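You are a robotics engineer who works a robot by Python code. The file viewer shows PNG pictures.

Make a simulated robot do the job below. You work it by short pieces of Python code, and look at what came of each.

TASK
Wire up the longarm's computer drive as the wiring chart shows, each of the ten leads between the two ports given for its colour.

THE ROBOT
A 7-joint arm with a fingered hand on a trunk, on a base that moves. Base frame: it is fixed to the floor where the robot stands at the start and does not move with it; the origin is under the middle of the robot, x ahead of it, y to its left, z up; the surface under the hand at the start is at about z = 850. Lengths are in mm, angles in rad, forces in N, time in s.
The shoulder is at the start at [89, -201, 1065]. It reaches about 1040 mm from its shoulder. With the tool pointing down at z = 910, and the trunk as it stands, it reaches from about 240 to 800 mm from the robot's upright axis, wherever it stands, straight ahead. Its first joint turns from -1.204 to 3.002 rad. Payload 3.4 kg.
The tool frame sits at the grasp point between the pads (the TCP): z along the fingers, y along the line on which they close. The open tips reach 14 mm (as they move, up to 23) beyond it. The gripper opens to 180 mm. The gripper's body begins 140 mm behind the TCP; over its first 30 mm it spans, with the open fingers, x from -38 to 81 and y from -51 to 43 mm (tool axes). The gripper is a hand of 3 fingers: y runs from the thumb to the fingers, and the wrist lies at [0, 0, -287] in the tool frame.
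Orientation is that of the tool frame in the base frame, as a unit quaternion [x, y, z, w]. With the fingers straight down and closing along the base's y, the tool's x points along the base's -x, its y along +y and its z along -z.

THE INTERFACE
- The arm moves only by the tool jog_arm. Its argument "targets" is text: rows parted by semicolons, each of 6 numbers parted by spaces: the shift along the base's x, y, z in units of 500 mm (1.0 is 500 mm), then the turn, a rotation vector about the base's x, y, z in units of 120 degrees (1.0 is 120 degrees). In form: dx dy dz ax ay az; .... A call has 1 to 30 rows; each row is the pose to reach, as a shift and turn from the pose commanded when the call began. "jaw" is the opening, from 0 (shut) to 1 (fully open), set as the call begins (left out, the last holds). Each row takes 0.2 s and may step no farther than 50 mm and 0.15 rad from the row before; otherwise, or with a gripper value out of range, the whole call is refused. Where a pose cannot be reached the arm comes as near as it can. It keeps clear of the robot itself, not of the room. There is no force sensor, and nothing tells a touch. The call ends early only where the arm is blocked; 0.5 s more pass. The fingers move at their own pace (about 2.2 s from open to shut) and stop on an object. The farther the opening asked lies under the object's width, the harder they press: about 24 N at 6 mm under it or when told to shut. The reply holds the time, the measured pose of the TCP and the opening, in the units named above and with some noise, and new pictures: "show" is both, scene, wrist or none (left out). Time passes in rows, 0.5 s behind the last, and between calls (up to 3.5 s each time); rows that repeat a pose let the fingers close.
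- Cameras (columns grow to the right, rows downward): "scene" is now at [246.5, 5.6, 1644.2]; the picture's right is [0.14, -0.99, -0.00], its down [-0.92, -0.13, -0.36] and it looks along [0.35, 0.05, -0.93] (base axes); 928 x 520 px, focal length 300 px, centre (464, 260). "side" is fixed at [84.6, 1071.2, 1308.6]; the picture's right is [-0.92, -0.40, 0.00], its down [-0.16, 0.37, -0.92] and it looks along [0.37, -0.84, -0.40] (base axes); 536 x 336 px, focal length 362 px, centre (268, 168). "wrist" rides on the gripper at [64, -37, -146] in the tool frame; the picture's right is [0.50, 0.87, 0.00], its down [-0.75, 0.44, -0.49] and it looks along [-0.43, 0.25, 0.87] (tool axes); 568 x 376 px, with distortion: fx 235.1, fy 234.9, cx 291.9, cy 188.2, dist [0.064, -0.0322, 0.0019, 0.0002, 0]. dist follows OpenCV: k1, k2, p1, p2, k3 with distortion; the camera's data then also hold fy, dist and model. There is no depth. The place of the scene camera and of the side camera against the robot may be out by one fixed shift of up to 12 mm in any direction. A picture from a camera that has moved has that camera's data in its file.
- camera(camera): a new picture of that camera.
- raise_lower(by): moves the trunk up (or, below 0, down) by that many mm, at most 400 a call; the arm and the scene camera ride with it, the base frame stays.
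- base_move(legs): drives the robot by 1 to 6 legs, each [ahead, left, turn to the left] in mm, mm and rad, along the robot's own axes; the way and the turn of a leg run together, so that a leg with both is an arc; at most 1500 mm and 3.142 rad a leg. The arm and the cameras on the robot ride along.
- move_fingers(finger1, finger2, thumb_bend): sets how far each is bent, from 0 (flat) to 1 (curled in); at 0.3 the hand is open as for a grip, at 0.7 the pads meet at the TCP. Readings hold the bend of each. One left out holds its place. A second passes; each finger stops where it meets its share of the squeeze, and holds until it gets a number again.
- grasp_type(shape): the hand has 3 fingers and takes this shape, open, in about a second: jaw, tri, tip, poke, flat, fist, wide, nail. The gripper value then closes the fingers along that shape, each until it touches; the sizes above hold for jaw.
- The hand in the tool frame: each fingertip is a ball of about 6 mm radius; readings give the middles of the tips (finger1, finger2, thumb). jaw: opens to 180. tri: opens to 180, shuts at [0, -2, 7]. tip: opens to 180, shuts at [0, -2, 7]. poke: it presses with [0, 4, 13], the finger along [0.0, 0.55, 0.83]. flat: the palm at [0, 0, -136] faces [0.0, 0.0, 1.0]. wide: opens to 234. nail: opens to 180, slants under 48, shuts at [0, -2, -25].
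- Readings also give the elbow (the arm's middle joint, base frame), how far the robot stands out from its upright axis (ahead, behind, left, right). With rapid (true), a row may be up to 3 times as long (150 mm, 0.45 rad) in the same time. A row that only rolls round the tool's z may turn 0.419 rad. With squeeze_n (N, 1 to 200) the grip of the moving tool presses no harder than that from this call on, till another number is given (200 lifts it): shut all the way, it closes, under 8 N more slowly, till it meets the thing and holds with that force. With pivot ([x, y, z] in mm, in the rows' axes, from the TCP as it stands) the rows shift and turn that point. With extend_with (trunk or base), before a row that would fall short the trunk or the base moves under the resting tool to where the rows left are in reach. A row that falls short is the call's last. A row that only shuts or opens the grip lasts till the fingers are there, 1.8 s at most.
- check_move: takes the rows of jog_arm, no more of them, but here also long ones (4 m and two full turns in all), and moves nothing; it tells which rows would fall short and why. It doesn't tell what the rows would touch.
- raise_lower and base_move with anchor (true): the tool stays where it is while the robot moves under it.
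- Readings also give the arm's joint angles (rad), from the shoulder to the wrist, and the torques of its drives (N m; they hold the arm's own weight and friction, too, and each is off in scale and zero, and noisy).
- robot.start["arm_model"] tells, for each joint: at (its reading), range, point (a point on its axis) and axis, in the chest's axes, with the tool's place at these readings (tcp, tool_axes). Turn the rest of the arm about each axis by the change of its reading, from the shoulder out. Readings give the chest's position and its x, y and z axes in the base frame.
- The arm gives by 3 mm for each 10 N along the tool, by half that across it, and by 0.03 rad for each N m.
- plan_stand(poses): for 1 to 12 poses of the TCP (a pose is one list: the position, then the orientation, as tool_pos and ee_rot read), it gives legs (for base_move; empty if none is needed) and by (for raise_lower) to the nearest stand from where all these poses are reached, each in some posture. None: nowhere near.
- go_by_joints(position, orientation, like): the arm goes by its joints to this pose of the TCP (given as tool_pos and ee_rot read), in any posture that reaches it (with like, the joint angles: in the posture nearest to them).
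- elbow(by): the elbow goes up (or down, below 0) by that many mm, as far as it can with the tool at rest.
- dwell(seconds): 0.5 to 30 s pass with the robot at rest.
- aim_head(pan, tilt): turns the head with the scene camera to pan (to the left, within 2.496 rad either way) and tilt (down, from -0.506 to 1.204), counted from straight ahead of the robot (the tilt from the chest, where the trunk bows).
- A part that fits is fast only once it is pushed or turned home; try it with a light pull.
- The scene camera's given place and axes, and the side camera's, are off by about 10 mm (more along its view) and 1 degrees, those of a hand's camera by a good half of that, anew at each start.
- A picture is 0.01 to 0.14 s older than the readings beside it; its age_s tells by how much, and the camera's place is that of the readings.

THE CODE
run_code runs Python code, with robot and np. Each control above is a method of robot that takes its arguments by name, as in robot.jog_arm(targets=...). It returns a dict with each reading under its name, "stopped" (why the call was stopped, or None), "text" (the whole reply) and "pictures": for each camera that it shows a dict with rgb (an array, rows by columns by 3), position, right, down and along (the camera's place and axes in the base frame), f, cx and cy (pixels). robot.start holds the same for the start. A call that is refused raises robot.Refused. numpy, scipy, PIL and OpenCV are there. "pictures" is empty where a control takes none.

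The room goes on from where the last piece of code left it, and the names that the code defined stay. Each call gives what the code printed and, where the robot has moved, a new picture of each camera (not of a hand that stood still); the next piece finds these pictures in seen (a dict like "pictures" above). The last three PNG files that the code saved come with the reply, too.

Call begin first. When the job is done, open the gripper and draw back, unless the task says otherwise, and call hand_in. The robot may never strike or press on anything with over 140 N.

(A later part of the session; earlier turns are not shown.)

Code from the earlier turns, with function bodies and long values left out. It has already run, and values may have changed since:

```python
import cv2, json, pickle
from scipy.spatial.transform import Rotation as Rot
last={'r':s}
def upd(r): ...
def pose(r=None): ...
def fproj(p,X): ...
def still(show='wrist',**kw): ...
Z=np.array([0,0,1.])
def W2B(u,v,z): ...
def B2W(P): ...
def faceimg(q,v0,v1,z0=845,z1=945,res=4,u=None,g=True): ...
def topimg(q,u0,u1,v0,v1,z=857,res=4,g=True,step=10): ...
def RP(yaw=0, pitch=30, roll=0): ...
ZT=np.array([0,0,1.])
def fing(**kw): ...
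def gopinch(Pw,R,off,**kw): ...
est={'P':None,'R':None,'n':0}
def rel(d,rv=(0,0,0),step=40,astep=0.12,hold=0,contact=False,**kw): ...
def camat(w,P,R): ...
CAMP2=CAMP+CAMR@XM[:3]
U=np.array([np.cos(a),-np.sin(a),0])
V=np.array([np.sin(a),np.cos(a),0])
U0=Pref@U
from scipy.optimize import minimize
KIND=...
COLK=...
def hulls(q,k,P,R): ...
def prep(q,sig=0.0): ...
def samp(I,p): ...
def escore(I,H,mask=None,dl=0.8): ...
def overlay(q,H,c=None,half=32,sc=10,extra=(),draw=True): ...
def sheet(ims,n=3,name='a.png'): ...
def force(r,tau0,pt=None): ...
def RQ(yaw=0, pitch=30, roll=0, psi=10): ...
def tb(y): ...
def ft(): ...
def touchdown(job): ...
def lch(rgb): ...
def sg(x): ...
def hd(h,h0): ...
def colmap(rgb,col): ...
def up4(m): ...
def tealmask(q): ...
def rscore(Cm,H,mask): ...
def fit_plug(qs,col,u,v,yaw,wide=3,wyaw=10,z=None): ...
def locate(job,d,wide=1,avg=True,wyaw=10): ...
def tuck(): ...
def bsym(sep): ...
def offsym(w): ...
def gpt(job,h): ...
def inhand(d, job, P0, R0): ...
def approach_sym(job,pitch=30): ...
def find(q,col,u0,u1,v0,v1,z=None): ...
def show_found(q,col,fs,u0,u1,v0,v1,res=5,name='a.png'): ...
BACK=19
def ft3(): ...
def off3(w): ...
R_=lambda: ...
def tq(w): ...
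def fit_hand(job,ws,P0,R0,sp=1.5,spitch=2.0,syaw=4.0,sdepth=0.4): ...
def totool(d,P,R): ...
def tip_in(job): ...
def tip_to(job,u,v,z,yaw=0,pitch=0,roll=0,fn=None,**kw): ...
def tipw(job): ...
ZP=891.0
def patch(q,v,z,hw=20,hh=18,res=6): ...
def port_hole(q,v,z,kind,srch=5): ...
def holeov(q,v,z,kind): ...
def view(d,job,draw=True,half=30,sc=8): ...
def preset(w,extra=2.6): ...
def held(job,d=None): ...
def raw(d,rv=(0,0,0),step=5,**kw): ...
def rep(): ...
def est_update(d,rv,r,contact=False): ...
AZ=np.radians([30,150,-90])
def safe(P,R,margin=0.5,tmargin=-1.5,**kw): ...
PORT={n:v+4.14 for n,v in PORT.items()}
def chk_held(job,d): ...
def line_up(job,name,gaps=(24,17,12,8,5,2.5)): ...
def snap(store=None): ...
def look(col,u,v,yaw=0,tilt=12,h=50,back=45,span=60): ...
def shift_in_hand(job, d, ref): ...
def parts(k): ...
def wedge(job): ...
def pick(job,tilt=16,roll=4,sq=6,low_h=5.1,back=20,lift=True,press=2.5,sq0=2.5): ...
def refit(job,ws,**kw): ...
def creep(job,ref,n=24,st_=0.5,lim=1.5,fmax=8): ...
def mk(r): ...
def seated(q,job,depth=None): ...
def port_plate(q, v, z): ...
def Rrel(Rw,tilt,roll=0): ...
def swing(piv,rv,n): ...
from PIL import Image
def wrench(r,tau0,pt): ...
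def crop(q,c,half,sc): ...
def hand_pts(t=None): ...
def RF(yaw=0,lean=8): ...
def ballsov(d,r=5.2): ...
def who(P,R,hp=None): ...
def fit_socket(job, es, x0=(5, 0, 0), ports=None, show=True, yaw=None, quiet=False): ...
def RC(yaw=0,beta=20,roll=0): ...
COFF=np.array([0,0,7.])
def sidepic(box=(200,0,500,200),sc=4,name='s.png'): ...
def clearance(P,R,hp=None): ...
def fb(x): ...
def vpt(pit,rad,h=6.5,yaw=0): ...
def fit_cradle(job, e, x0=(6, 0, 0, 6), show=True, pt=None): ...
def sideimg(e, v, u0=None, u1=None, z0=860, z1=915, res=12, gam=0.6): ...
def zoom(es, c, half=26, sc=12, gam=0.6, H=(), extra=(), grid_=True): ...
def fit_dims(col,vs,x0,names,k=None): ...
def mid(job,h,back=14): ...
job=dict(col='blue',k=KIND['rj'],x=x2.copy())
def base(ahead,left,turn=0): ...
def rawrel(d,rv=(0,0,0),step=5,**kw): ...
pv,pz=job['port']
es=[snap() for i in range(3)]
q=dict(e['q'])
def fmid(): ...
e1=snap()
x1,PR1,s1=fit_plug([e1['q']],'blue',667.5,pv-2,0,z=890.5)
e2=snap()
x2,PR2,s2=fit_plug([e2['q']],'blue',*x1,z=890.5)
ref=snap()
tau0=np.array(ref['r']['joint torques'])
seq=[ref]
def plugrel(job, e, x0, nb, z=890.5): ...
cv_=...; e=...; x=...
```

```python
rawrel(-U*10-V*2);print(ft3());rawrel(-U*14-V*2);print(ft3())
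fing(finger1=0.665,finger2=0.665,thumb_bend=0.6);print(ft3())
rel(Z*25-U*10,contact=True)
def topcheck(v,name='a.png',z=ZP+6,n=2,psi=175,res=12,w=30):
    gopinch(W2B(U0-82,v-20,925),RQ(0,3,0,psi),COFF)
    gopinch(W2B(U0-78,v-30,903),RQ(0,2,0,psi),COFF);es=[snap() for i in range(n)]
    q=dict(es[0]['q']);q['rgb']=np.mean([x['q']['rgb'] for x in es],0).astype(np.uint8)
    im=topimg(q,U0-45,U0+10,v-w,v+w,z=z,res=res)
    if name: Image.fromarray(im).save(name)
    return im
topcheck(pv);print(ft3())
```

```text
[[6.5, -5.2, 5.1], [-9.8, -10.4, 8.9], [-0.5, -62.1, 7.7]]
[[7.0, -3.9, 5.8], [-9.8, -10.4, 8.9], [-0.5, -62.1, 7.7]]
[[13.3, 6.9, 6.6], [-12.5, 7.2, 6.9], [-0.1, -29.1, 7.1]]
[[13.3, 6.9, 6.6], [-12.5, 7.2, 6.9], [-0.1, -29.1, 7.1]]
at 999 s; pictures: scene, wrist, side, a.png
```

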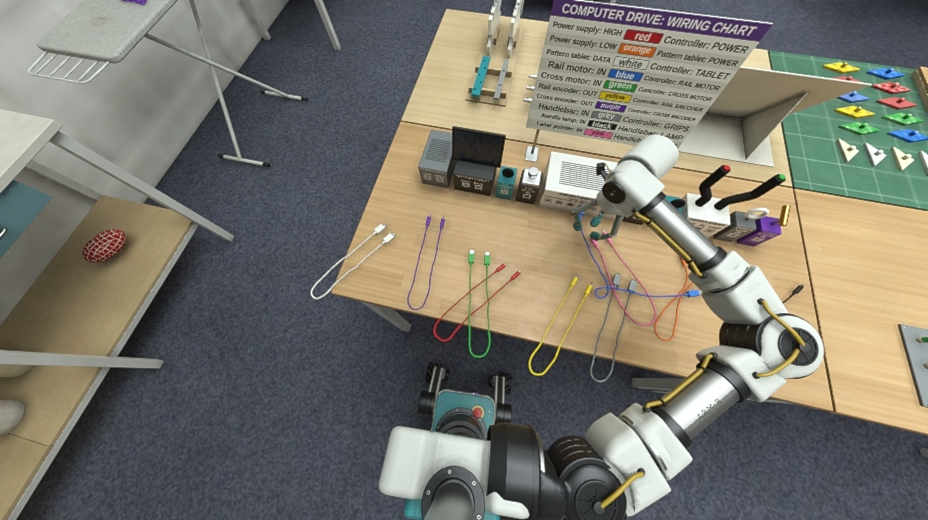

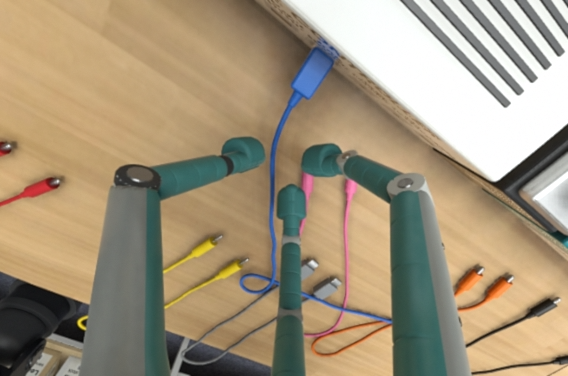

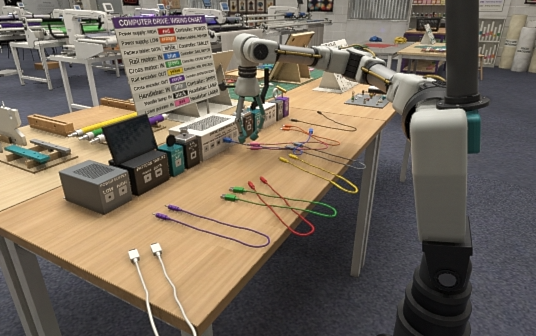

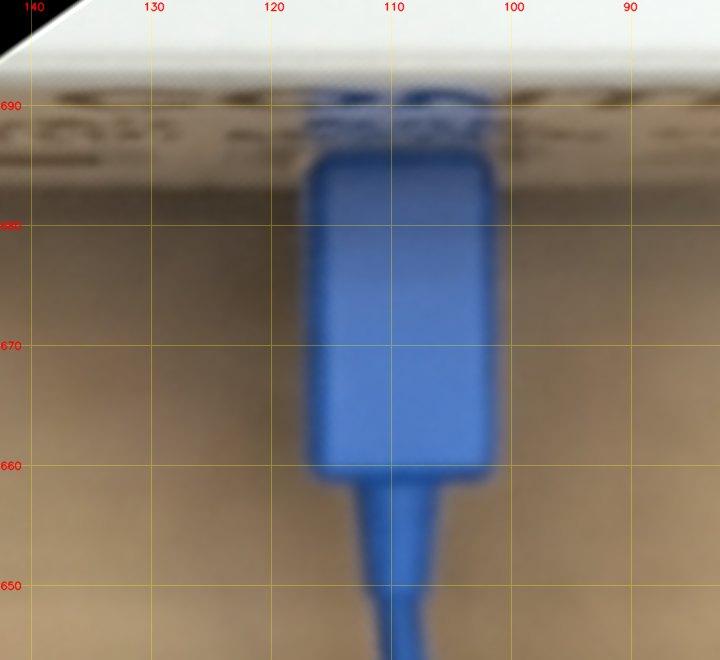

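```python
U0=686.5;ZP=892.5
for n in PORT: PORT[n]-=0.6
def hand_pts(t=None):
    t=np.array(last['r']['fingertips'] if t is None else t);out=[]
    for i in range(3):
        e=np.array([np.cos(AZ[i]),np.sin(AZ[i]),0]);rr_=t[i]@e
        base=np.array([33.,-137]);tip=np.array([rr_,t[i][2]]);L1,L2=72.,92.
        D=min(np.linalg.norm(tip-base),L1+L2-.1);u_=(tip-base)/np.linalg.norm(tip-base);a_=(L1*L1-L2*L2+D*D)/(2*D);h_=np.sqrt(max(L1*L1-a_*a_,0))
        kn=base+u_*a_+np.array([u_[1],-u_[0]])*h_
        K=e*kn[0]+ZT*kn[1];B=e*33-ZT*137
        dl=(K-t[i])/np.linalg.norm(K-t[i]);nn=e-dl*(e@dl);nn/=np.linalg.norm(nn)
        for s_ in np.linspace(0,1,16): out.append(np.r_[t[i]+(K-t[i])*s_+nn*np.interp(s_,[0,.4,.75,1],[0,3,3,1]),5.3+1.2*s_])
        for s_ in np.linspace(0,1,6): out.append(np.r_[K+(B-K)*s_,8])
    for z_ in(-150,-185,-230,-287): out.append([0,0,z_,52 if z_>-240 else 70])
    out.append([70,-40,-160,28])
    return np.array(out)
DONE={'cRAILMOT':'blue'}
def scene_map(u0=230,u1=720,v0=-600,v1=780,res=1,name='m.png'):
    p=robot.camera(camera='scene')['pictures']['scene']
    uu,vv=np.meshgrid(np.arange(u1,u0,-1/res),np.arange(v1,v0,-1/res),indexing='ij')
    P=uu[...,None]*U+vv[...,None]*V+857*Z-np.array(p['position']);a=P@np.array(p['along'])
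    X=p['cx']+p['f']*(P@np.array(p['right']))/a;Y=p['cy']+p['f']*(P@np.array(p['down']))/a
    im=cv2.remap(p['rgb'],X.astype(np.float32),Y.astype(np.float32),cv2.INTER_CUBIC)
    for v in range(int(np.ceil(v0/100))*100,v1,100): x=int((v1-v)*res);cv2.line(im,(x,0),(x,12),(255,0,0));cv2.line(im,(x,im.shape[0]-12),(x,im.shape[0]),(255,0,0));cv2.putText(im,str(v),(x+2,22),0,.45,(255,0,0))
    for u in range(int(np.ceil(u0/100))*100,u1,100):
        y=int((u1-u)*res);cv2.putText(im,str(u),(2,y),0,.45,(255,0,0))
        for v in range(int(np.ceil(v0/100))*100,v1,100): cv2.drawMarker(im,(int((v1-v)*res),y),(255,255,255),0,5)
    Image.fromarray(im).save(name)
gopinch(W2B(560,0,960),RQ(0,5,0,60),COFF)
gopinch(W2B(480,-150,950),RP(-60,10),COFF)
fs=look('blue',490,-195,-80,h=55,back=10,span=70)
print(last['r']['joint angles'])
```

```text
blue [ 500.34 -218.52  -69.91] 0.51
[1.888, 1.468, -1.442, 1.983, 1.478, -1.887, 0.918]
at 1006 s; pictures: scene, wrist, side, a.png
```

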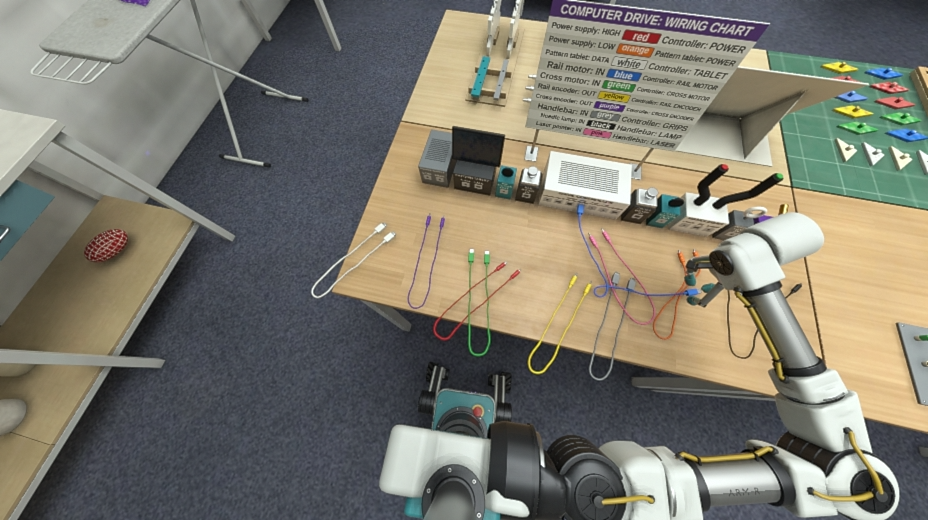

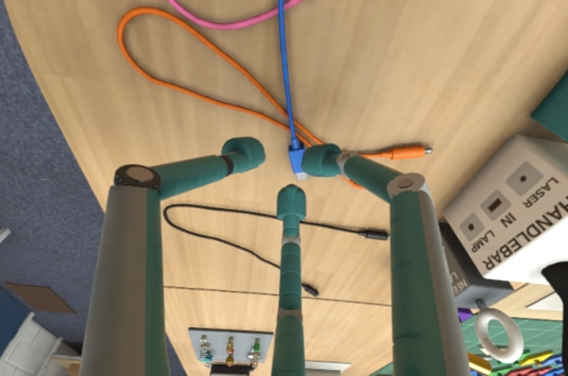

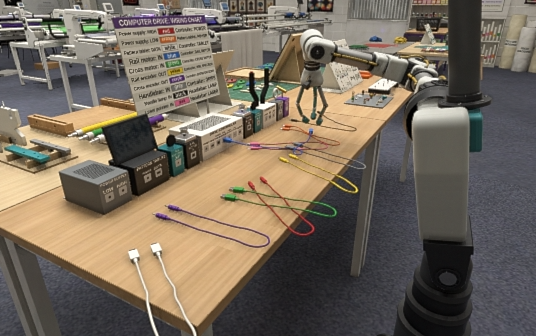

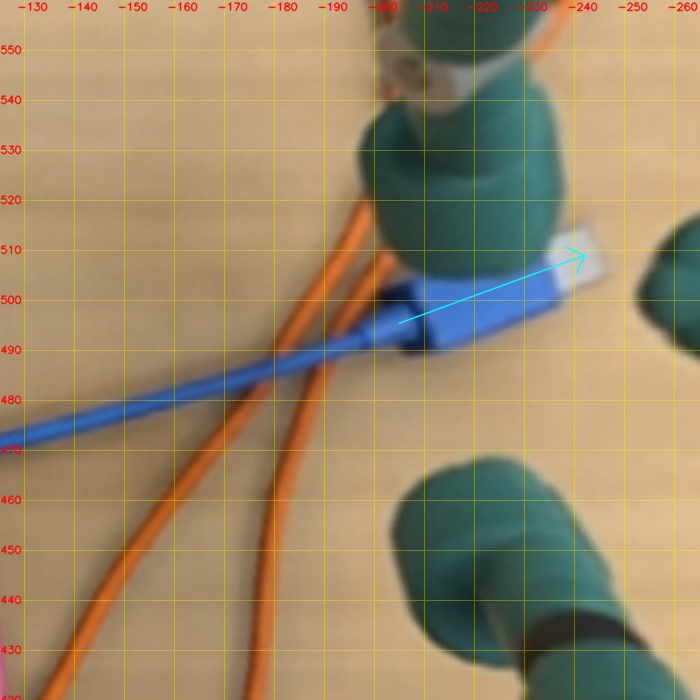

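```python
job=dict(col='blue',k=KIND['rj'],x=fs[0][0].copy())
ds=pick(job,tilt=23,roll=0,sq=20,back=19,press=0,sq0=3,low_h=6.3)
refit(job,[ds[-1]['w']])
sheet([view(d,job,half=36,sc=5) for d in ds],4)
```

```text
preset [[6.6, 3.6, 7.4], [-6.2, 4.5, 7.3], [-0.1, -25.2, 7.4]]
fit [ 501.09 -218.63  -69.16] 0.69
fit [ 501.58 -218.09  -69.14] 0.69
fit [ 501.83 -219.    -70.51] 0.65
shut [[3.8, 2.9, 7.3], [-5.7, 2.7, 6.7], [0.5, -22.4, 7.1]] 16.9
hand fit: shift [-2.01  0.1   0.08] yaw,pitch [-3.62 -0.22] score 5.83 0.60
[[-25.07  12.17   0.28]
 [-16.59  12.71   4.57]
 [-19.93 -12.78   1.76]]
squeezed [[3.7, 3.0, 7.3], [-4.3, 1.6, 7.3], [-0.5, -21.6, 5.9]] [1.12 0.73 0.98]
lifted [[3.7, 3.0, 7.3], [-4.3, 1.6, 7.3], [-0.8, -20.0, 5.8]] [1.12 0.66 0.97]
hand fit: shift [0.86 0.3  0.05] yaw,pitch [-0.65 -1.38] score 5.64 0.45
in hand [-17.84 -10.71  17.31] [-0.9  -0.1   0.41] tips on plug [[-25.0, 11.3, 0.1], [-17.6, 10.6, 3.4], [-19.3, -11.2, 3.4]]
at 1020 s; pictures: scene, wrist, side, a.png
```

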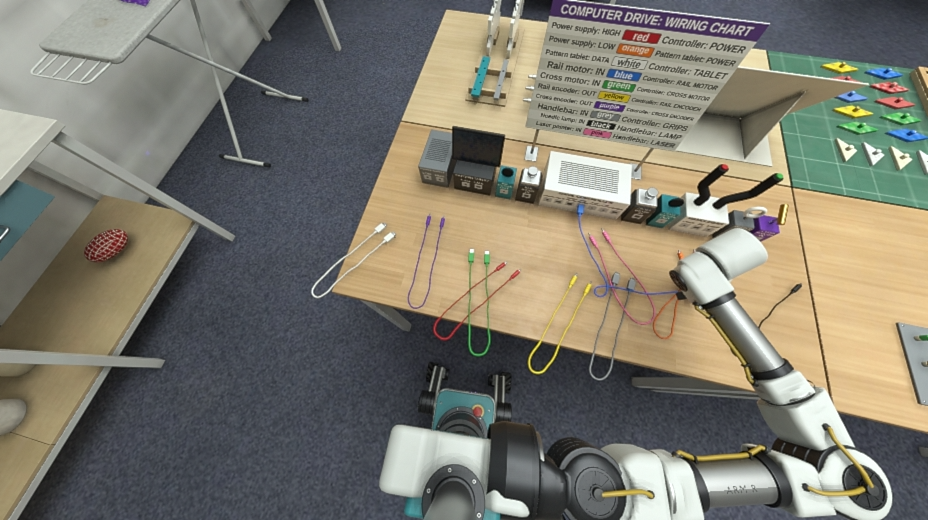

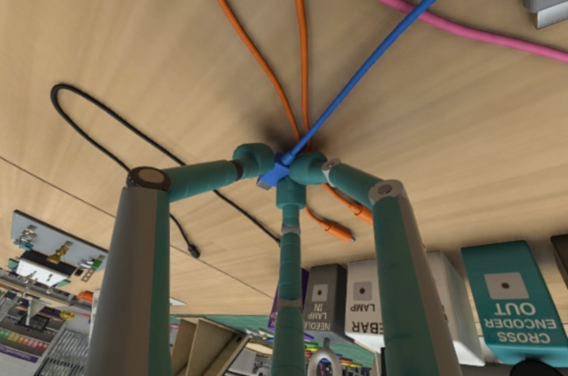

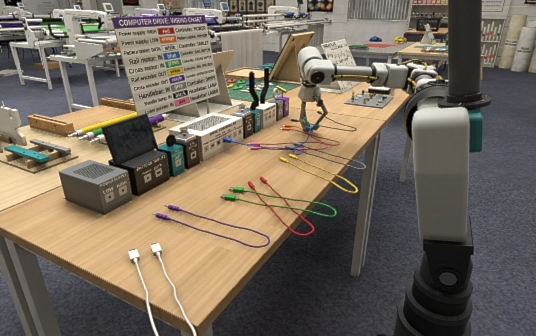

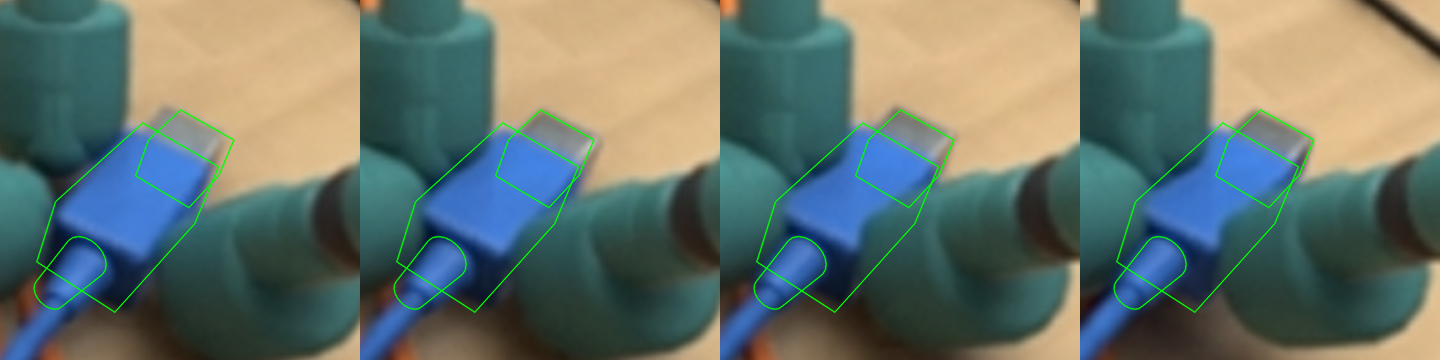

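```python
def topedges(q,k,P,R):
    w,h,L=k['w']/2,k['h']/2,k['L'];wt,ht,Lt=k['wt']/2,k['ht']/2,k['Lt']
    segs=[((0,w,h),(-L,w,h)),((0,-w,h),(-L,-w,h)),((-L,w,h),(-L,-w,h)),((0,w,h),(0,-w,h)),((Lt,wt,ht),(Lt,-wt,ht)),((Lt,wt,ht),(Lt*.4,wt,ht)),((Lt,-wt,ht),(Lt*.4,-wt,ht))]
    return [fproj(q,P+R.apply(np.array(s,float))) for s in segs]
def segscore(I,segs,m,dl=0.8):
    tot=0;ws=0
    for s in segs:
        e=s[1]-s[0];l=np.linalg.norm(e);n=np.array([e[1],-e[0]])/l;p=s[0]+np.linspace(.1,.9,12)[:,None]*e
        g=np.linalg.norm((samp(I,p+n*dl)-samp(I,p-n*dl))*[1,1.5,1.5],axis=1);w=(1-samp(m,p))*l
        tot+=(np.sqrt(g+2)*w).sum();ws+=w.sum()
    return tot/max(ws,1e-6)
def fit_hand(job,ws,P0,R0,sp=1.5,spitch=2.0,syaw=4.0,sdepth=0.4,sroll=6.0,quiet=False):
    k=job['k'];qs=[tq(w) for w in ws];flat=not k['round']
    masks=[tealmask(q) for q in qs];Cs=[up4(colmap(q['rgb'],job['col'])) for q in qs];Is=[prep(q) for q in qs]
    piv=P0+R0.apply([-BACK,0,0]);dv=piv-CAMP2;dv/=np.linalg.norm(dv)
    e1=np.cross(dv,[0,0,1.]);e1/=np.linalg.norm(e1);e2=np.cross(dv,e1)
    def PR(x):
        R=R0*Rot.from_euler('zyx',[x[3]*2,-x[4]*2,x[5]*4*flat],degrees=True)
        return piv+x[0]*e1+x[1]*e2+x[2]*dv+R.apply([BACK,0,0]),R
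    def f(x):
        P,R=PR(x);H=hulls(qs[0],k,P,R)
        sc_=np.mean([escore(I,H,m,0.7)+1.5*rscore(C,H,m) for I,C,m in zip(Is,Cs,masks)])
        if flat: S=topedges(qs[0],k,P,R);sc_+=0.7*np.mean([segscore(I,S,m) for I,m in zip(Is,masks)])
        return -sc_+0.03*((x[0]/sp)**2+(x[1]/sp)**2+(x[2]/sdepth)**2+(x[3]*2/syaw)**2+(x[4]*2/spitch)**2+(x[5]*4/sroll)**2)
    best=None
    for i,s_ in ((0,0),(0,.7),(0,-.7),(1,.7),(1,-.7))+(((5,2),(5,-2)) if flat else ()):
        x0=np.zeros(6);x0[i]=s_
        r_=minimize(f,x0,method='Nelder-Mead',options=dict(initial_simplex=x0+np.vstack([np.zeros(6),np.eye(6)*0.6]),xatol=.03,fatol=1e-4))
        if best is None or r_.fun<best.fun: best=r_
    x=best.x;H=hulls(qs[0],k,*PR(x));rs=np.mean([rscore(C,H,m) for C,m in zip(Cs,masks)])
    if not quiet: print('hand fit: shift',x[:3],'yaw,pitch,roll',x[3:]*[2,2,4*flat],'score %.2f %.2f'%(-best.fun,rs))
    return (*PR(x),rs)
def handview(job,e,half=28,sc=9):
    q=tq(e['w']);H=hulls(q,job['k'],job['Pin'],job['Rin'])
    ex=[] if job['k']['round'] else [(s,(255,0,0)) for s in topedges(q,job['k'],job['Pin'],job['Rin'])]
    return [overlay(q,H,half=half,sc=sc,extra=ex),overlay(q,H,half=half,sc=sc,draw=False)]
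rel(Z*60,step=20);e1=snap();e2=snap()
refit(job,[e1['w'],e2['w']]);refit(job,[e1['w'],e2['w']]);print(job['Rin'].as_matrix().round(2))
sheet(handview(job,e2),2)
```

```text
hand fit: shift [0.22 0.09 0.09] yaw,pitch,roll [ 0.98  0.14 -3.36] score 9.89 0.45
in hand [-17.91 -10.13  17.34] [-0.91 -0.08  0.41] tips on plug [[-24.8, 11.1, 0.8], [-17.4, 10.1, 4.1], [-19.5, -11.7, 2.7]]
hand fit: shift [ 0.02 -0.    0.07] yaw,pitch,roll [ 0.02  0.02 -0.61] score 9.91 0.45
in hand [-17.93 -10.1   17.41] [-0.91 -0.08  0.41] tips on plug [[-24.9, 11.1, 1.0], [-17.5, 10.1, 4.2], [-19.5, -11.7, 2.7]]
[[-0.91 -0.05 -0.42]
 [-0.08  0.99  0.07]
 [ 0.41  0.09 -0.91]]
at 1022 s; pictures: scene, wrist, side, a.png
```

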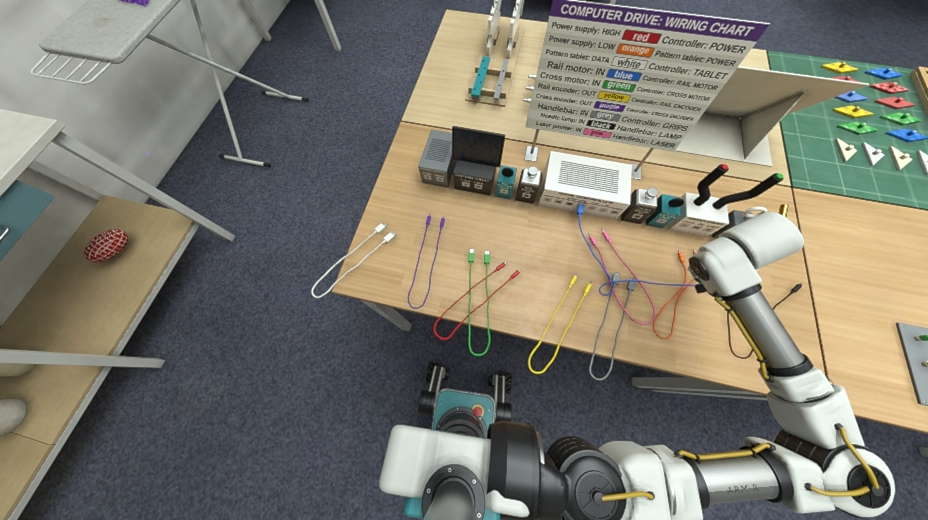

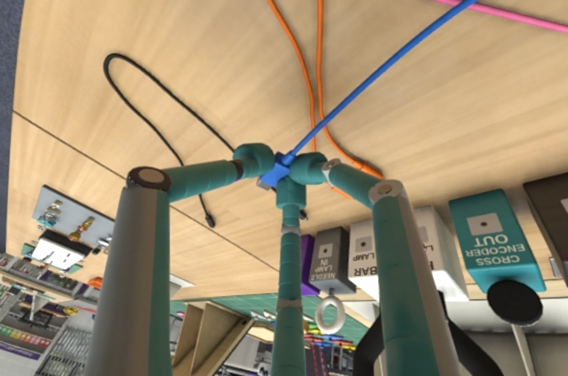

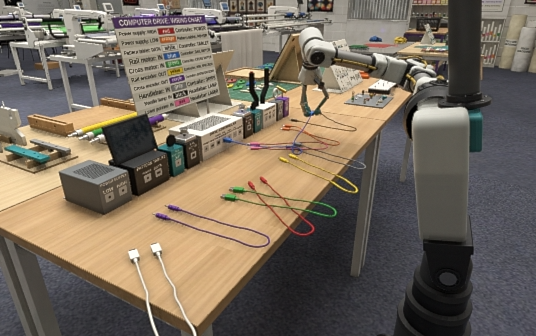

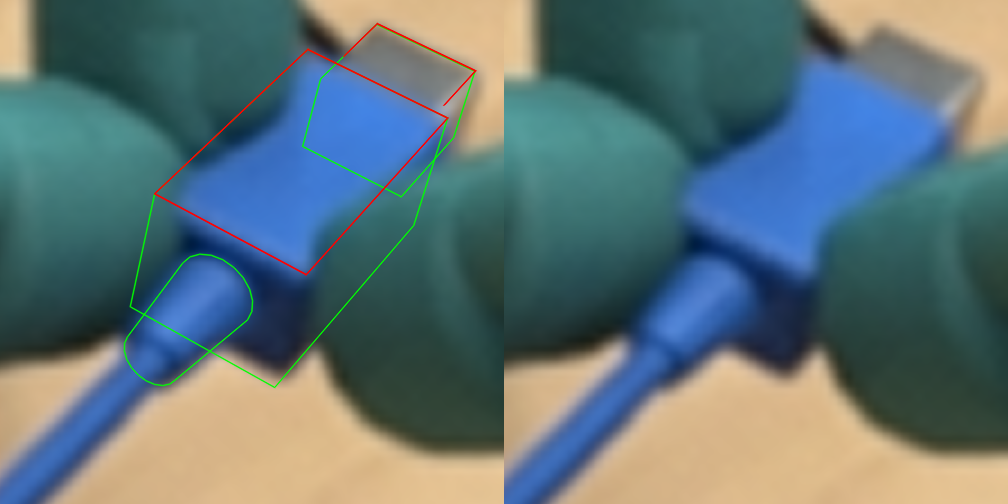

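```python
def line_up(job,name,gaps=(26,18,12,7,3.5),**kw):
    kind=COLK[job['col']];v,z=PORT[name],ZP;es=[];hs=[];job['name']=name
    for gap in gaps:
        tip_to(job,U0-gap,v,z,step=10 if not es else 4,**kw);e=snap();es.append(e);h=chk_held(job,e)
        hh=port_hole(e['q'],v,z,kind)
        if hh[2]>0.88 and gap>=11: hs.append(hh[:2]);v,z=np.mean(hs[-2:],0)
        print(gap,'hole',np.round(hh,2),'held %.2f'%h)
    job['port']=(v,z)
    return es
def push_in(job,ref,n=30,st_=0.8,fmax=14,gain=0.2,slipmax=3.0,quiet=False):
    # forward in steps; sideways and upward the hand yields to the measured force
    tau0=np.array(ref['r']['joint torques']);seq=[];f=np.zeros(3);fs_=np.zeros(3);Lt=job['k']['Lt'];peak=0;why='steps'
    for i in range(n):
        lat=np.clip(gain*np.sign(fs_)*np.maximum(abs(fs_)-0.4-0.05*abs(fs_[0]),0),-.4,.4)
        d=U*st_+V*lat[1]+Z*lat[2]
        if clearance(est['P']+d-U*0.3*abs(f[0]),est['R'])[0]<0.3: why='clearance';break
        rawrel(d);e=snap();seq.append(e);sh=shift_in_hand(job,e,ref);f=force(e['r'],tau0);fs_=(fs_+f*2)/3
        slip=0.85*(0.5*sh[0]-0.87*sh[1]);dep=tipw(job)[0]-U0+0.34*f[0]-slip
        if not quiet: print('cmd %.1f depth %.1f slip %.1f (%.2f)'%(tipw(job)[0]-U0,dep,slip,sh[2]),'F',np.round(f,1),'v,z',np.round(tipw(job)[1:]-job['port'],1))
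        peak=max(peak,-f[0])
        if ft3()[2][1]>job['ty']+3.5: why='lost';break
        if slip>slipmax: why='slip';break
        if -f[0]>fmax: why='force';break
        if dep>Lt-0.8 and -f[0]>fmax-4: why='home';break
    job['tau0']=tau0;job['dep']=dep;print('end:',why,'peak %.1f depth %.1f'%(peak,dep))
    return seq
def ease(job,target=1.0):
    for i in range(5):
        f=force(last['r'],job['tau0'])
        if -f[0]<target+0.7: break
        rawrel(U*0.42*(f[0]+target))
    return force(last['r'],job['tau0'])
tip_to(job,520,-150,1010,yaw=-50,step=25);tip_to(job,540,50,1050,yaw=-20,step=25);tip_to(job,560,250,1000,yaw=0,step=25)
tip_to(job,U0-50,PORT['rmotIN'],ZP+15,step=20);e=snap();refit(job,[e['w']])
es=line_up(job,'rmotIN')
Image.fromarray(faceimg(es[0]['q'],190,400,res=5)).save('b.png')
sheet([view(x,job,half=30,sc=6) for x in es[1:]],4)
```

```text
hand fit: shift [-0.15 -0.09  0.06] yaw,pitch,roll [-0.56 -0.34  0.22] score 9.84 0.45
in hand [-17.87 -10.45  17.58] [-0.9  -0.09  0.42] tips on plug [[-25.0, 11.2, 1.0], [-17.7, 10.2, 4.3], [-19.5, -11.6, 2.8]]
26 hole [274.24 891.52   0.98] held 0.44
18 hole [274.76 891.25   0.98] held 0.44
12 hole [274.72 891.31   0.96] held 0.45
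7 hole [274.32 892.65   0.79] held 0.44
3.5 hole [274.   893.63   0.62] held 0.44
at 1037 s; pictures: scene, wrist, side, b.png, a.png
```

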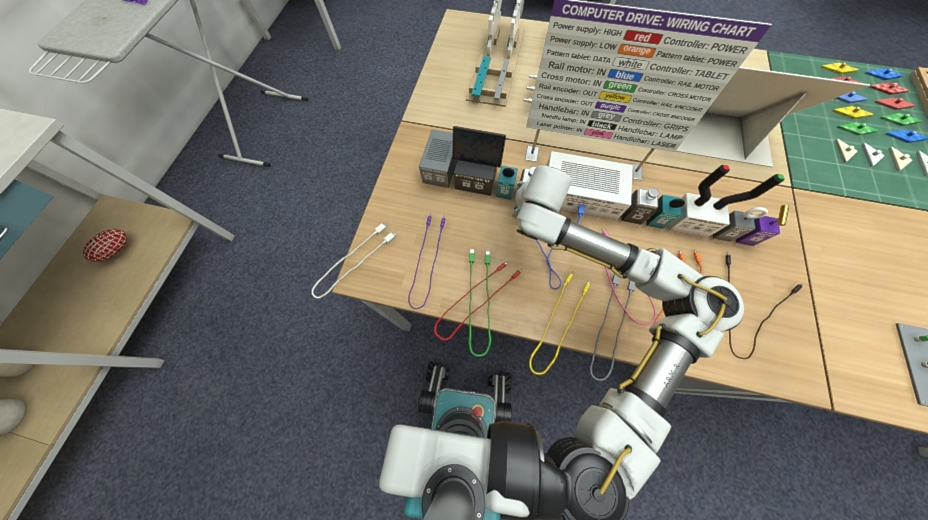

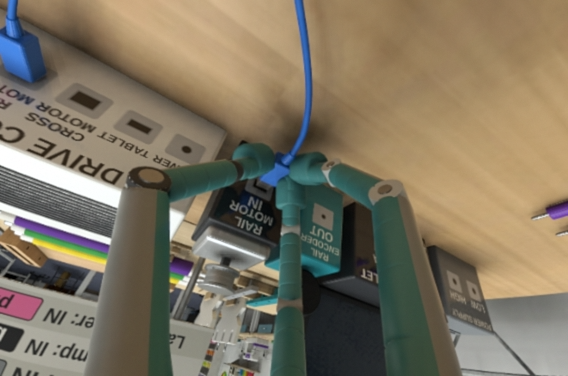

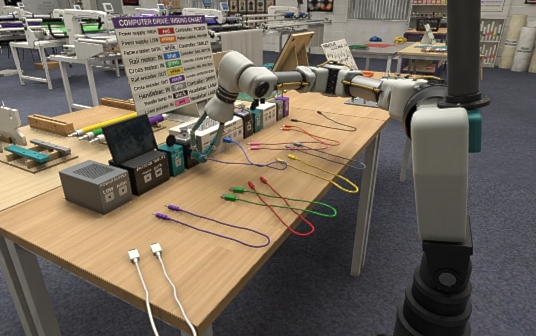

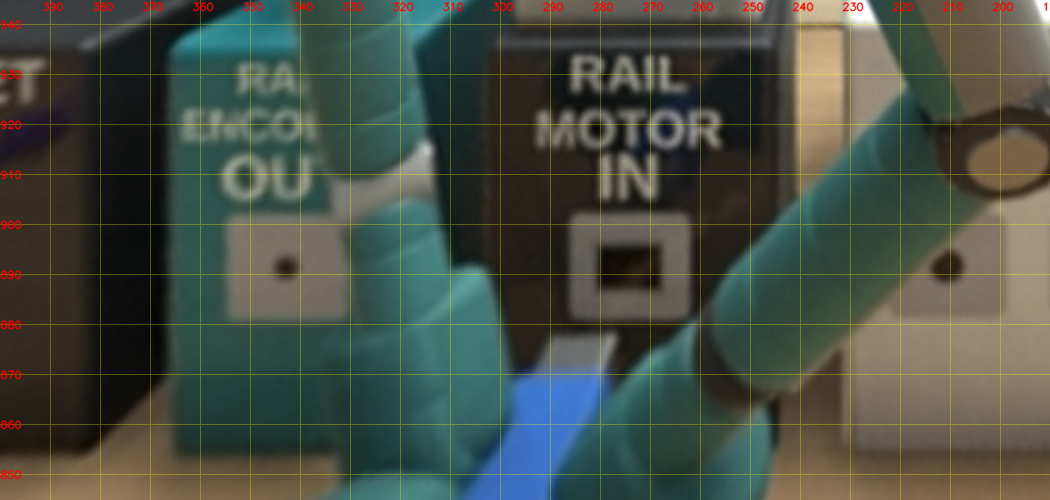

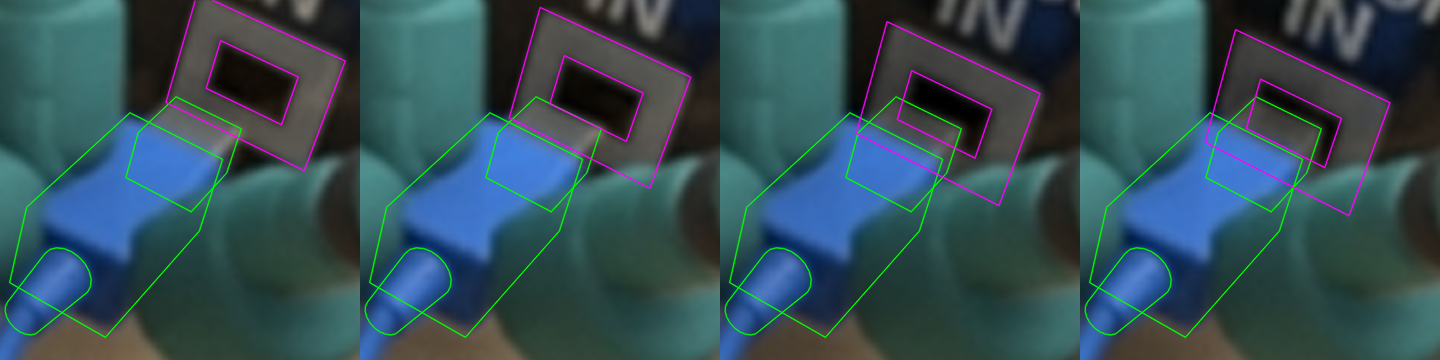

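```python
PORT['rencOUT']=342.6
seq=push_in(job,es[-1],fmax=15)
sheet([view(x,job,half=30,sc=6,draw=False) for x in seq[::-1][::3][::-1]],4)
```

```text
cmd -2.7 depth -3.0 slip 0.0 (1.00) F [-0.7 -0.2  1. ] v,z [ 0. -0.]
cmd -1.9 depth -2.2 slip 0.1 (1.00) F [-0.7 -0.3  0.5] v,z [0. 0.]
cmd -1.1 depth -1.6 slip -0.0 (1.00) F [-1.3 -0.6  1. ] v,z [0. 0.]
cmd -0.3 depth -0.6 slip -0.0 (1.00) F [-0.9 -0.7  0.9] v,z [0.  0.1]
cmd 0.5 depth -0.7 slip 0.1 (1.00) F [-3.3 -0.9  1.7] v,z [-0.   0.2]
cmd 1.3 depth -0.1 slip 0.1 (1.00) F [-3.8 -1.   1.7] v,z [-0.1  0.4]
cmd 2.1 depth 0.5 slip 0.3 (1.00) F [-3.8 -1.6  1.1] v,z [-0.2  0.6]
cmd 2.9 depth 0.7 slip 0.4 (1.00) F [-5.3 -0.8  1.1] v,z [-0.3  0.7]
cmd 3.7 depth 1.1 slip 0.4 (1.00) F [-6.3 -1.2  1.6] v,z [-0.4  0.8]
cmd 4.5 depth 1.5 slip 0.5 (0.99) F [-7.3 -1.3  1. ] v,z [-0.5  1. ]
cmd 5.3 depth 1.6 slip 0.7 (0.99) F [-8.7 -0.8  1.6] v,z [-0.6  1. ]
cmd 6.1 depth 3.3 slip 0.6 (0.99) F [-6.5 -0.7  1.1] v,z [-0.6  1.2]
cmd 6.9 depth 3.2 slip 0.8 (0.99) F [-8.5 -0.5  1.1] v,z [-0.6  1.3]
cmd 7.7 depth 4.0 slip 0.8 (0.99) F [-8.4 -0.6  1.1] v,z [-0.6  1.3]
cmd 8.5 depth 4.4 slip 0.9 (0.99) F [-9.4 -0.7  1.2] v,z [-0.6  1.4]
cmd 9.3 depth 4.3 slip 1.1 (0.99) F [-11.5  -0.7   1.3] v,z [-0.6  1.4]
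cmd 10.1 depth 4.5 slip 1.3 (0.98) F [-12.7  -1.    0.6] v,z [-0.6  1.5]
cmd 10.9 depth 4.8 slip 1.3 (0.98) F [-13.9  -1.2   1.4] v,z [-0.6  1.5]
cmd 11.7 depth 4.9 slip 1.4 (0.98) F [-15.6  -1.    1.4] v,z [-0.6  1.5]
end: force peak 15.6 depth 4.9
at 1051 s; pictures: scene, wrist, side, a.png
```

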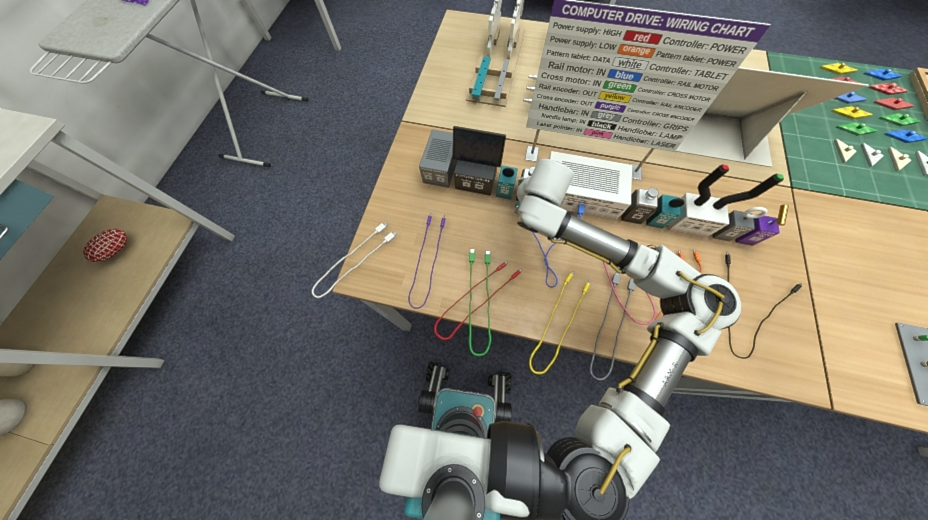

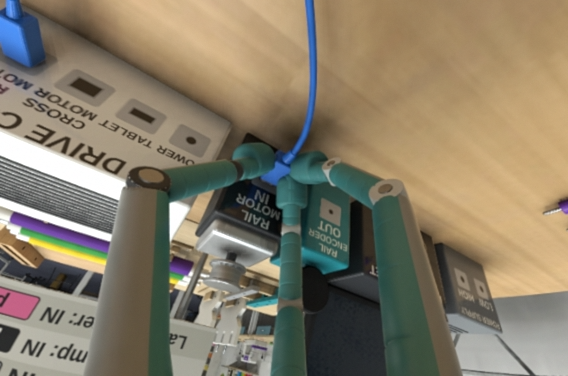

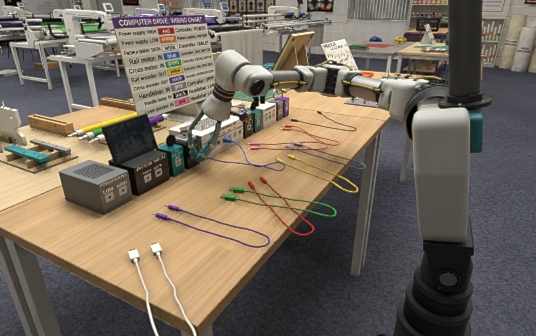

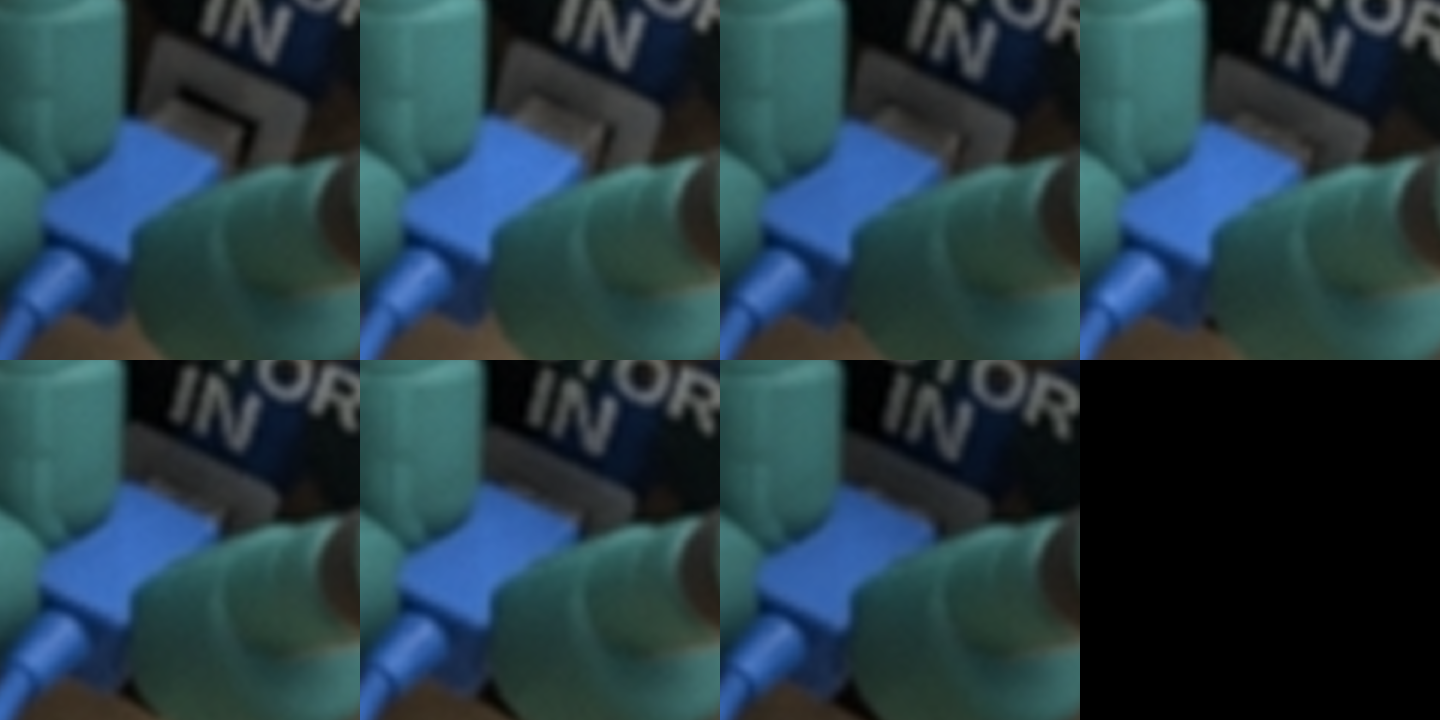

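```python
def rock(job,axis,deg,piv=None):
    piv=W2B(U0,*job['port']) if piv is None else piv;rv=axis*np.radians(deg);rows=[]
    for s_ in (1,0,-1,0):
        Rs=Rot.from_rotvec(rv*s_);rows.append(np.r_[piv+Rs.apply(est['P']-piv)-est['P'],rv*s_])
    txt=';'.join(' '.join('%.6f'%a for a in np.r_[r[:3]/500,r[3:]/np.radians(120)]) for r in rows for _ in (0,1))
    upd(robot.jog_arm(targets=txt));return snap()
ref=es[-1];seq2=[]
for nm,ax_,dg in(('yaw',Z,2.5),('roll',U,4),('pitch',V,2)):
    e=rock(job,ax_,dg);seq2.append(e);f=force(e['r'],job['tau0']);sh=shift_in_hand(job,e,ref);slip=0.85*(0.5*sh[0]-0.87*sh[1])
    print(nm,np.round(f,1),'slip %.1f depth %.1f'%(slip,tipw(job)[0]-U0+0.34*f[0]-slip),ft3())
sheet([view(x,job,half=30,sc=6,draw=False) for x in seq2],3)
```

```text
yaw [-14.9  -1.5   2.1] slip 1.5 depth 5.1 [[4.2, 2.0, 6.9], [-2.8, 2.8, 6.6], [-0.8, -20.0, 5.8]]
roll [-13.2  -1.9   1.6] slip 1.6 depth 5.5 [[4.2, 2.0, 6.9], [-2.8, 2.8, 6.6], [-0.8, -20.0, 5.8]]
pitch [-11.1  -1.2   0.5] slip 1.7 depth 6.2 [[4.2, 2.0, 6.9], [-2.8, 2.8, 6.6], [-0.8, -20.0, 5.8]]
at 1057 s; pictures: scene, wrist, side, a.png
```

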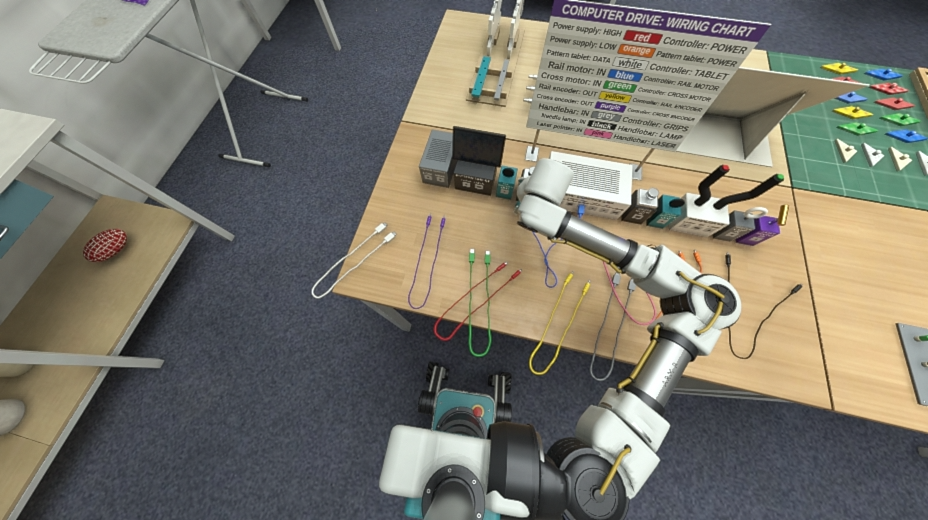

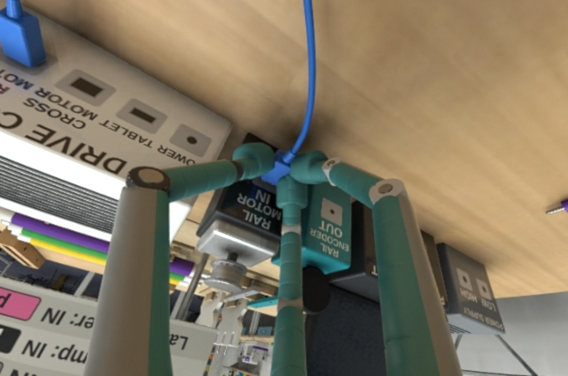

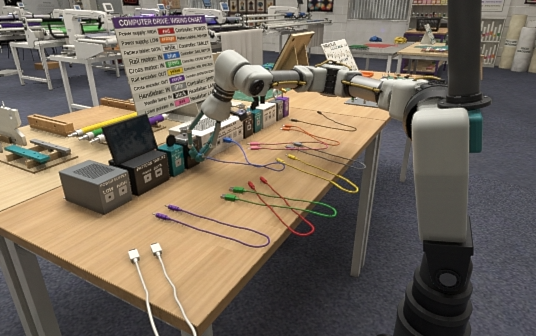

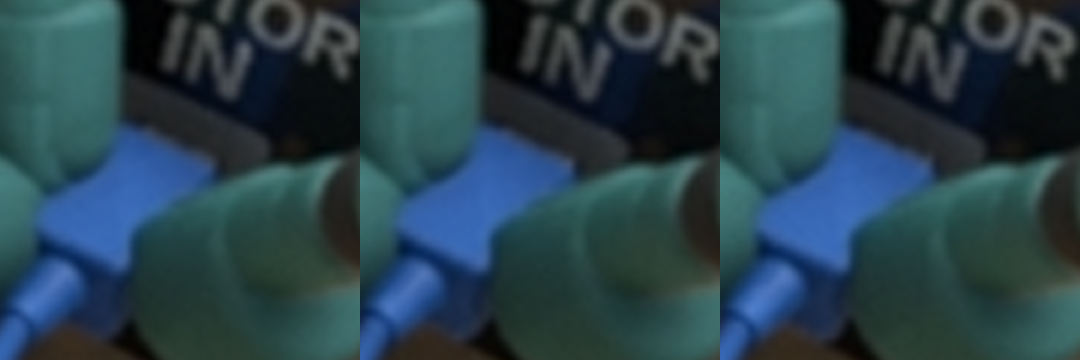

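```python
def state(job,e,ref):
    f=force(e['r'],job['tau0']);sh=shift_in_hand(job,e,ref);slip=0.85*(0.5*sh[0]-0.87*sh[1])
    return f,slip,tipw(job)[0]-U0+0.34*f[0]-slip
seq2=[];f=force(last['r'],job['tau0'])
for it in range(5):
    st_=np.clip(0.42*(16+f[0]),0,3)
    if clearance(est['P']+U*(st_-4.5),est['R'])[0]<0.3: print('clearance');break
    rawrel(U*st_);e=snap();f,slip,dep=state(job,e,ref);print('push',np.round(f,1),'slip %.1f depth %.1f'%(slip,dep))
    e=rock(job,V if it%2==0 else Z,2.5);seq2.append(e);f,slip,dep=state(job,e,ref);print('rock',np.round(f,1),'slip %.1f depth %.1f'%(slip,dep),ft3())
    if slip>3.5: break
sheet([view(x,job,half=30,sc=6,draw=False) for x in seq2],3)
```

```text
push [-16.   -1.5   1.6] slip 2.1 depth 6.3
rock [-14.6  -2.    2.3] slip 2.1 depth 6.7 [[4.2, 2.0, 6.9], [-2.8, 2.8, 6.6], [-0.8, -20.0, 5.8]]
push [-14.1  -2.    2.1] slip 2.1 depth 7.5
rock [-14.4  -1.8   0.6] slip 2.3 depth 7.1 [[4.2, 2.0, 6.9], [-2.8, 2.8, 6.6], [-0.8, -20.0, 5.8]]
push [-16.   -2.    1.8] slip 2.4 depth 7.2
rock [-11.8  -1.8   0.3] slip 2.3 depth 8.7 [[4.2, 2.0, 6.9], [-2.8, 2.8, 6.6], [-0.8, -20.0, 5.8]]
push [-14.8  -1.8   2. ] slip 2.4 depth 9.3
rock [-13.5  -1.5   2.3] slip 2.5 depth 9.7 [[3.6, 0.9, 6.8], [-2.3, 2.3, 6.7], [-0.8, -20.0, 5.8]]
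push [-15.1  -1.5   2. ] slip 2.7 depth 9.9
rock [-15.5  -0.1   1.7] slip 2.9 depth 9.6 [[4.3, 3.2, 8.1], [-2.3, 2.3, 6.7], [-0.8, -20.0, 5.8]]
at 1073 s; pictures: scene, wrist, side, a.png
```

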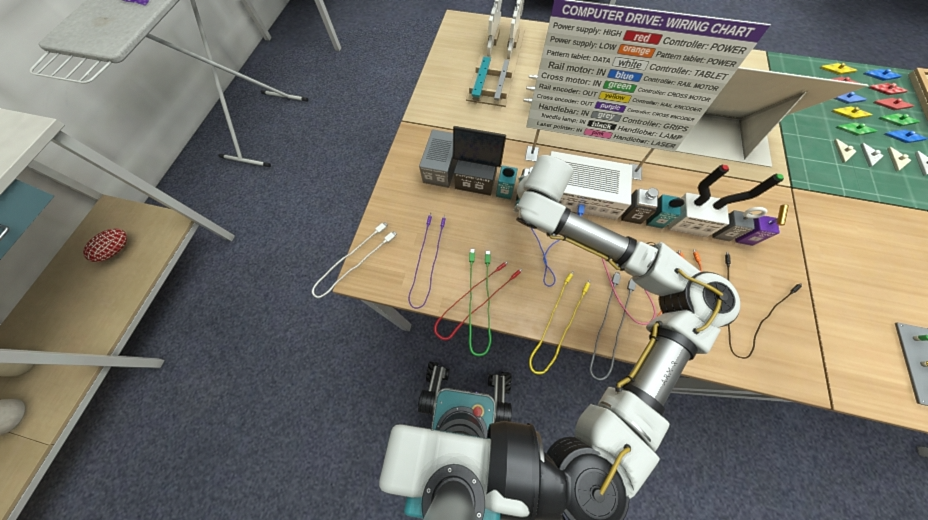

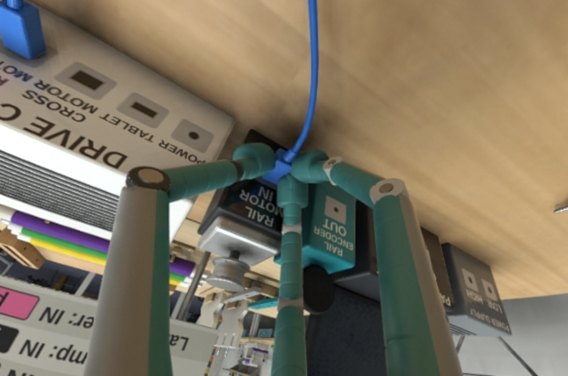

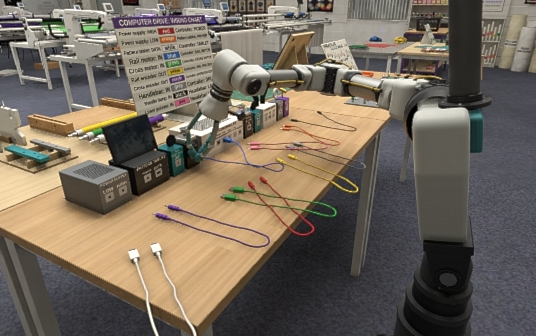

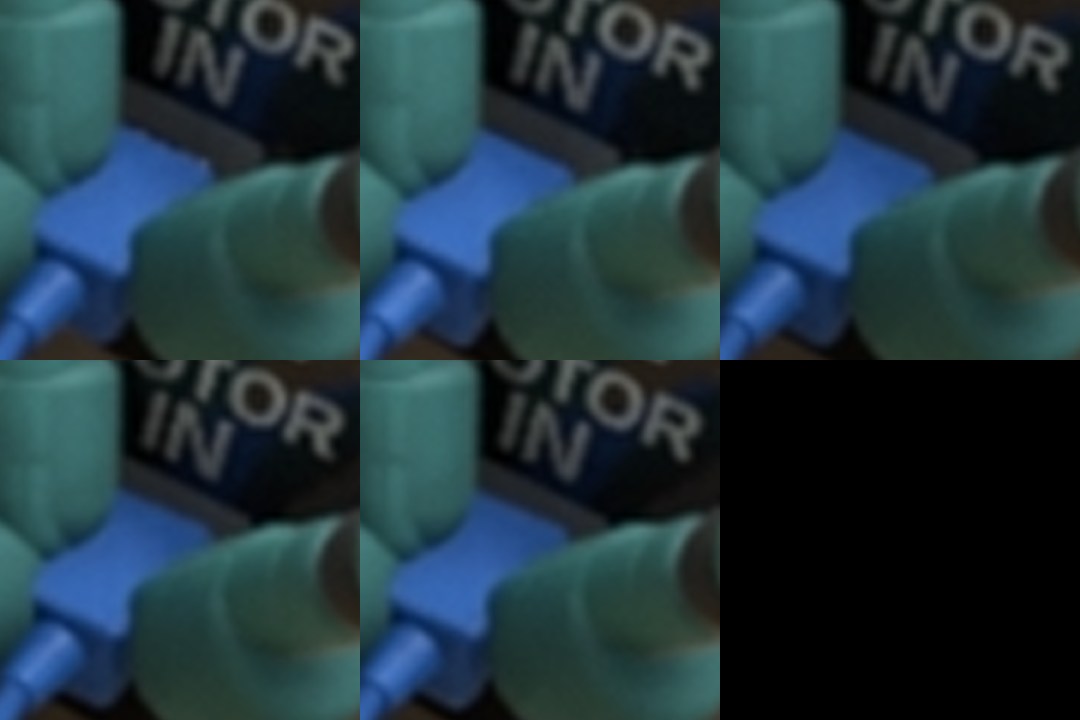

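```python
print(ease(job,0));e=snap();print(state(job,e,ref))
for i in range(3):
    rawrel(-U*0.9);e=snap();print('pull',state(job,e,ref))
rawrel(U*2.7);e=snap();print(state(job,e,ref))
def let_go(job):
    w=job['k']['w'];still('none',squeeze_n=200)
    fing(thumb_bend=tb(ft3()[2][1]-5));rawrel(V*1.5-U*1)
    rel(-U*10+Z*24,step=8,contact=True)
    fing(finger1=0.665,finger2=0.665,thumb_bend=0.6)
let_go(job)
im=topcheck(job['port'][0])
```

```text
[0.87 1.71 0.94]
(array([1.51, 1.91, 1.1 ]), np.float64(1.6456362121582029), np.float64(10.171272632726614))
pull (array([5.  , 1.86, 0.41]), np.float64(1.4196161071777342), np.float64(10.684052427101898))
pull (array([5.75, 2.16, 0.41]), np.float64(1.3856186882019041), np.float64(10.073583635682738))
pull (array([8.39, 1.87, 0.4 ]), np.float64(1.2081626800537106), np.float64(10.247597712448265))
(array([2.74, 1.64, 1.11]), np.float64(1.5707818420410151), np.float64(10.663498204291091))
at 1090 s; pictures: scene, wrist, side, a.png
```

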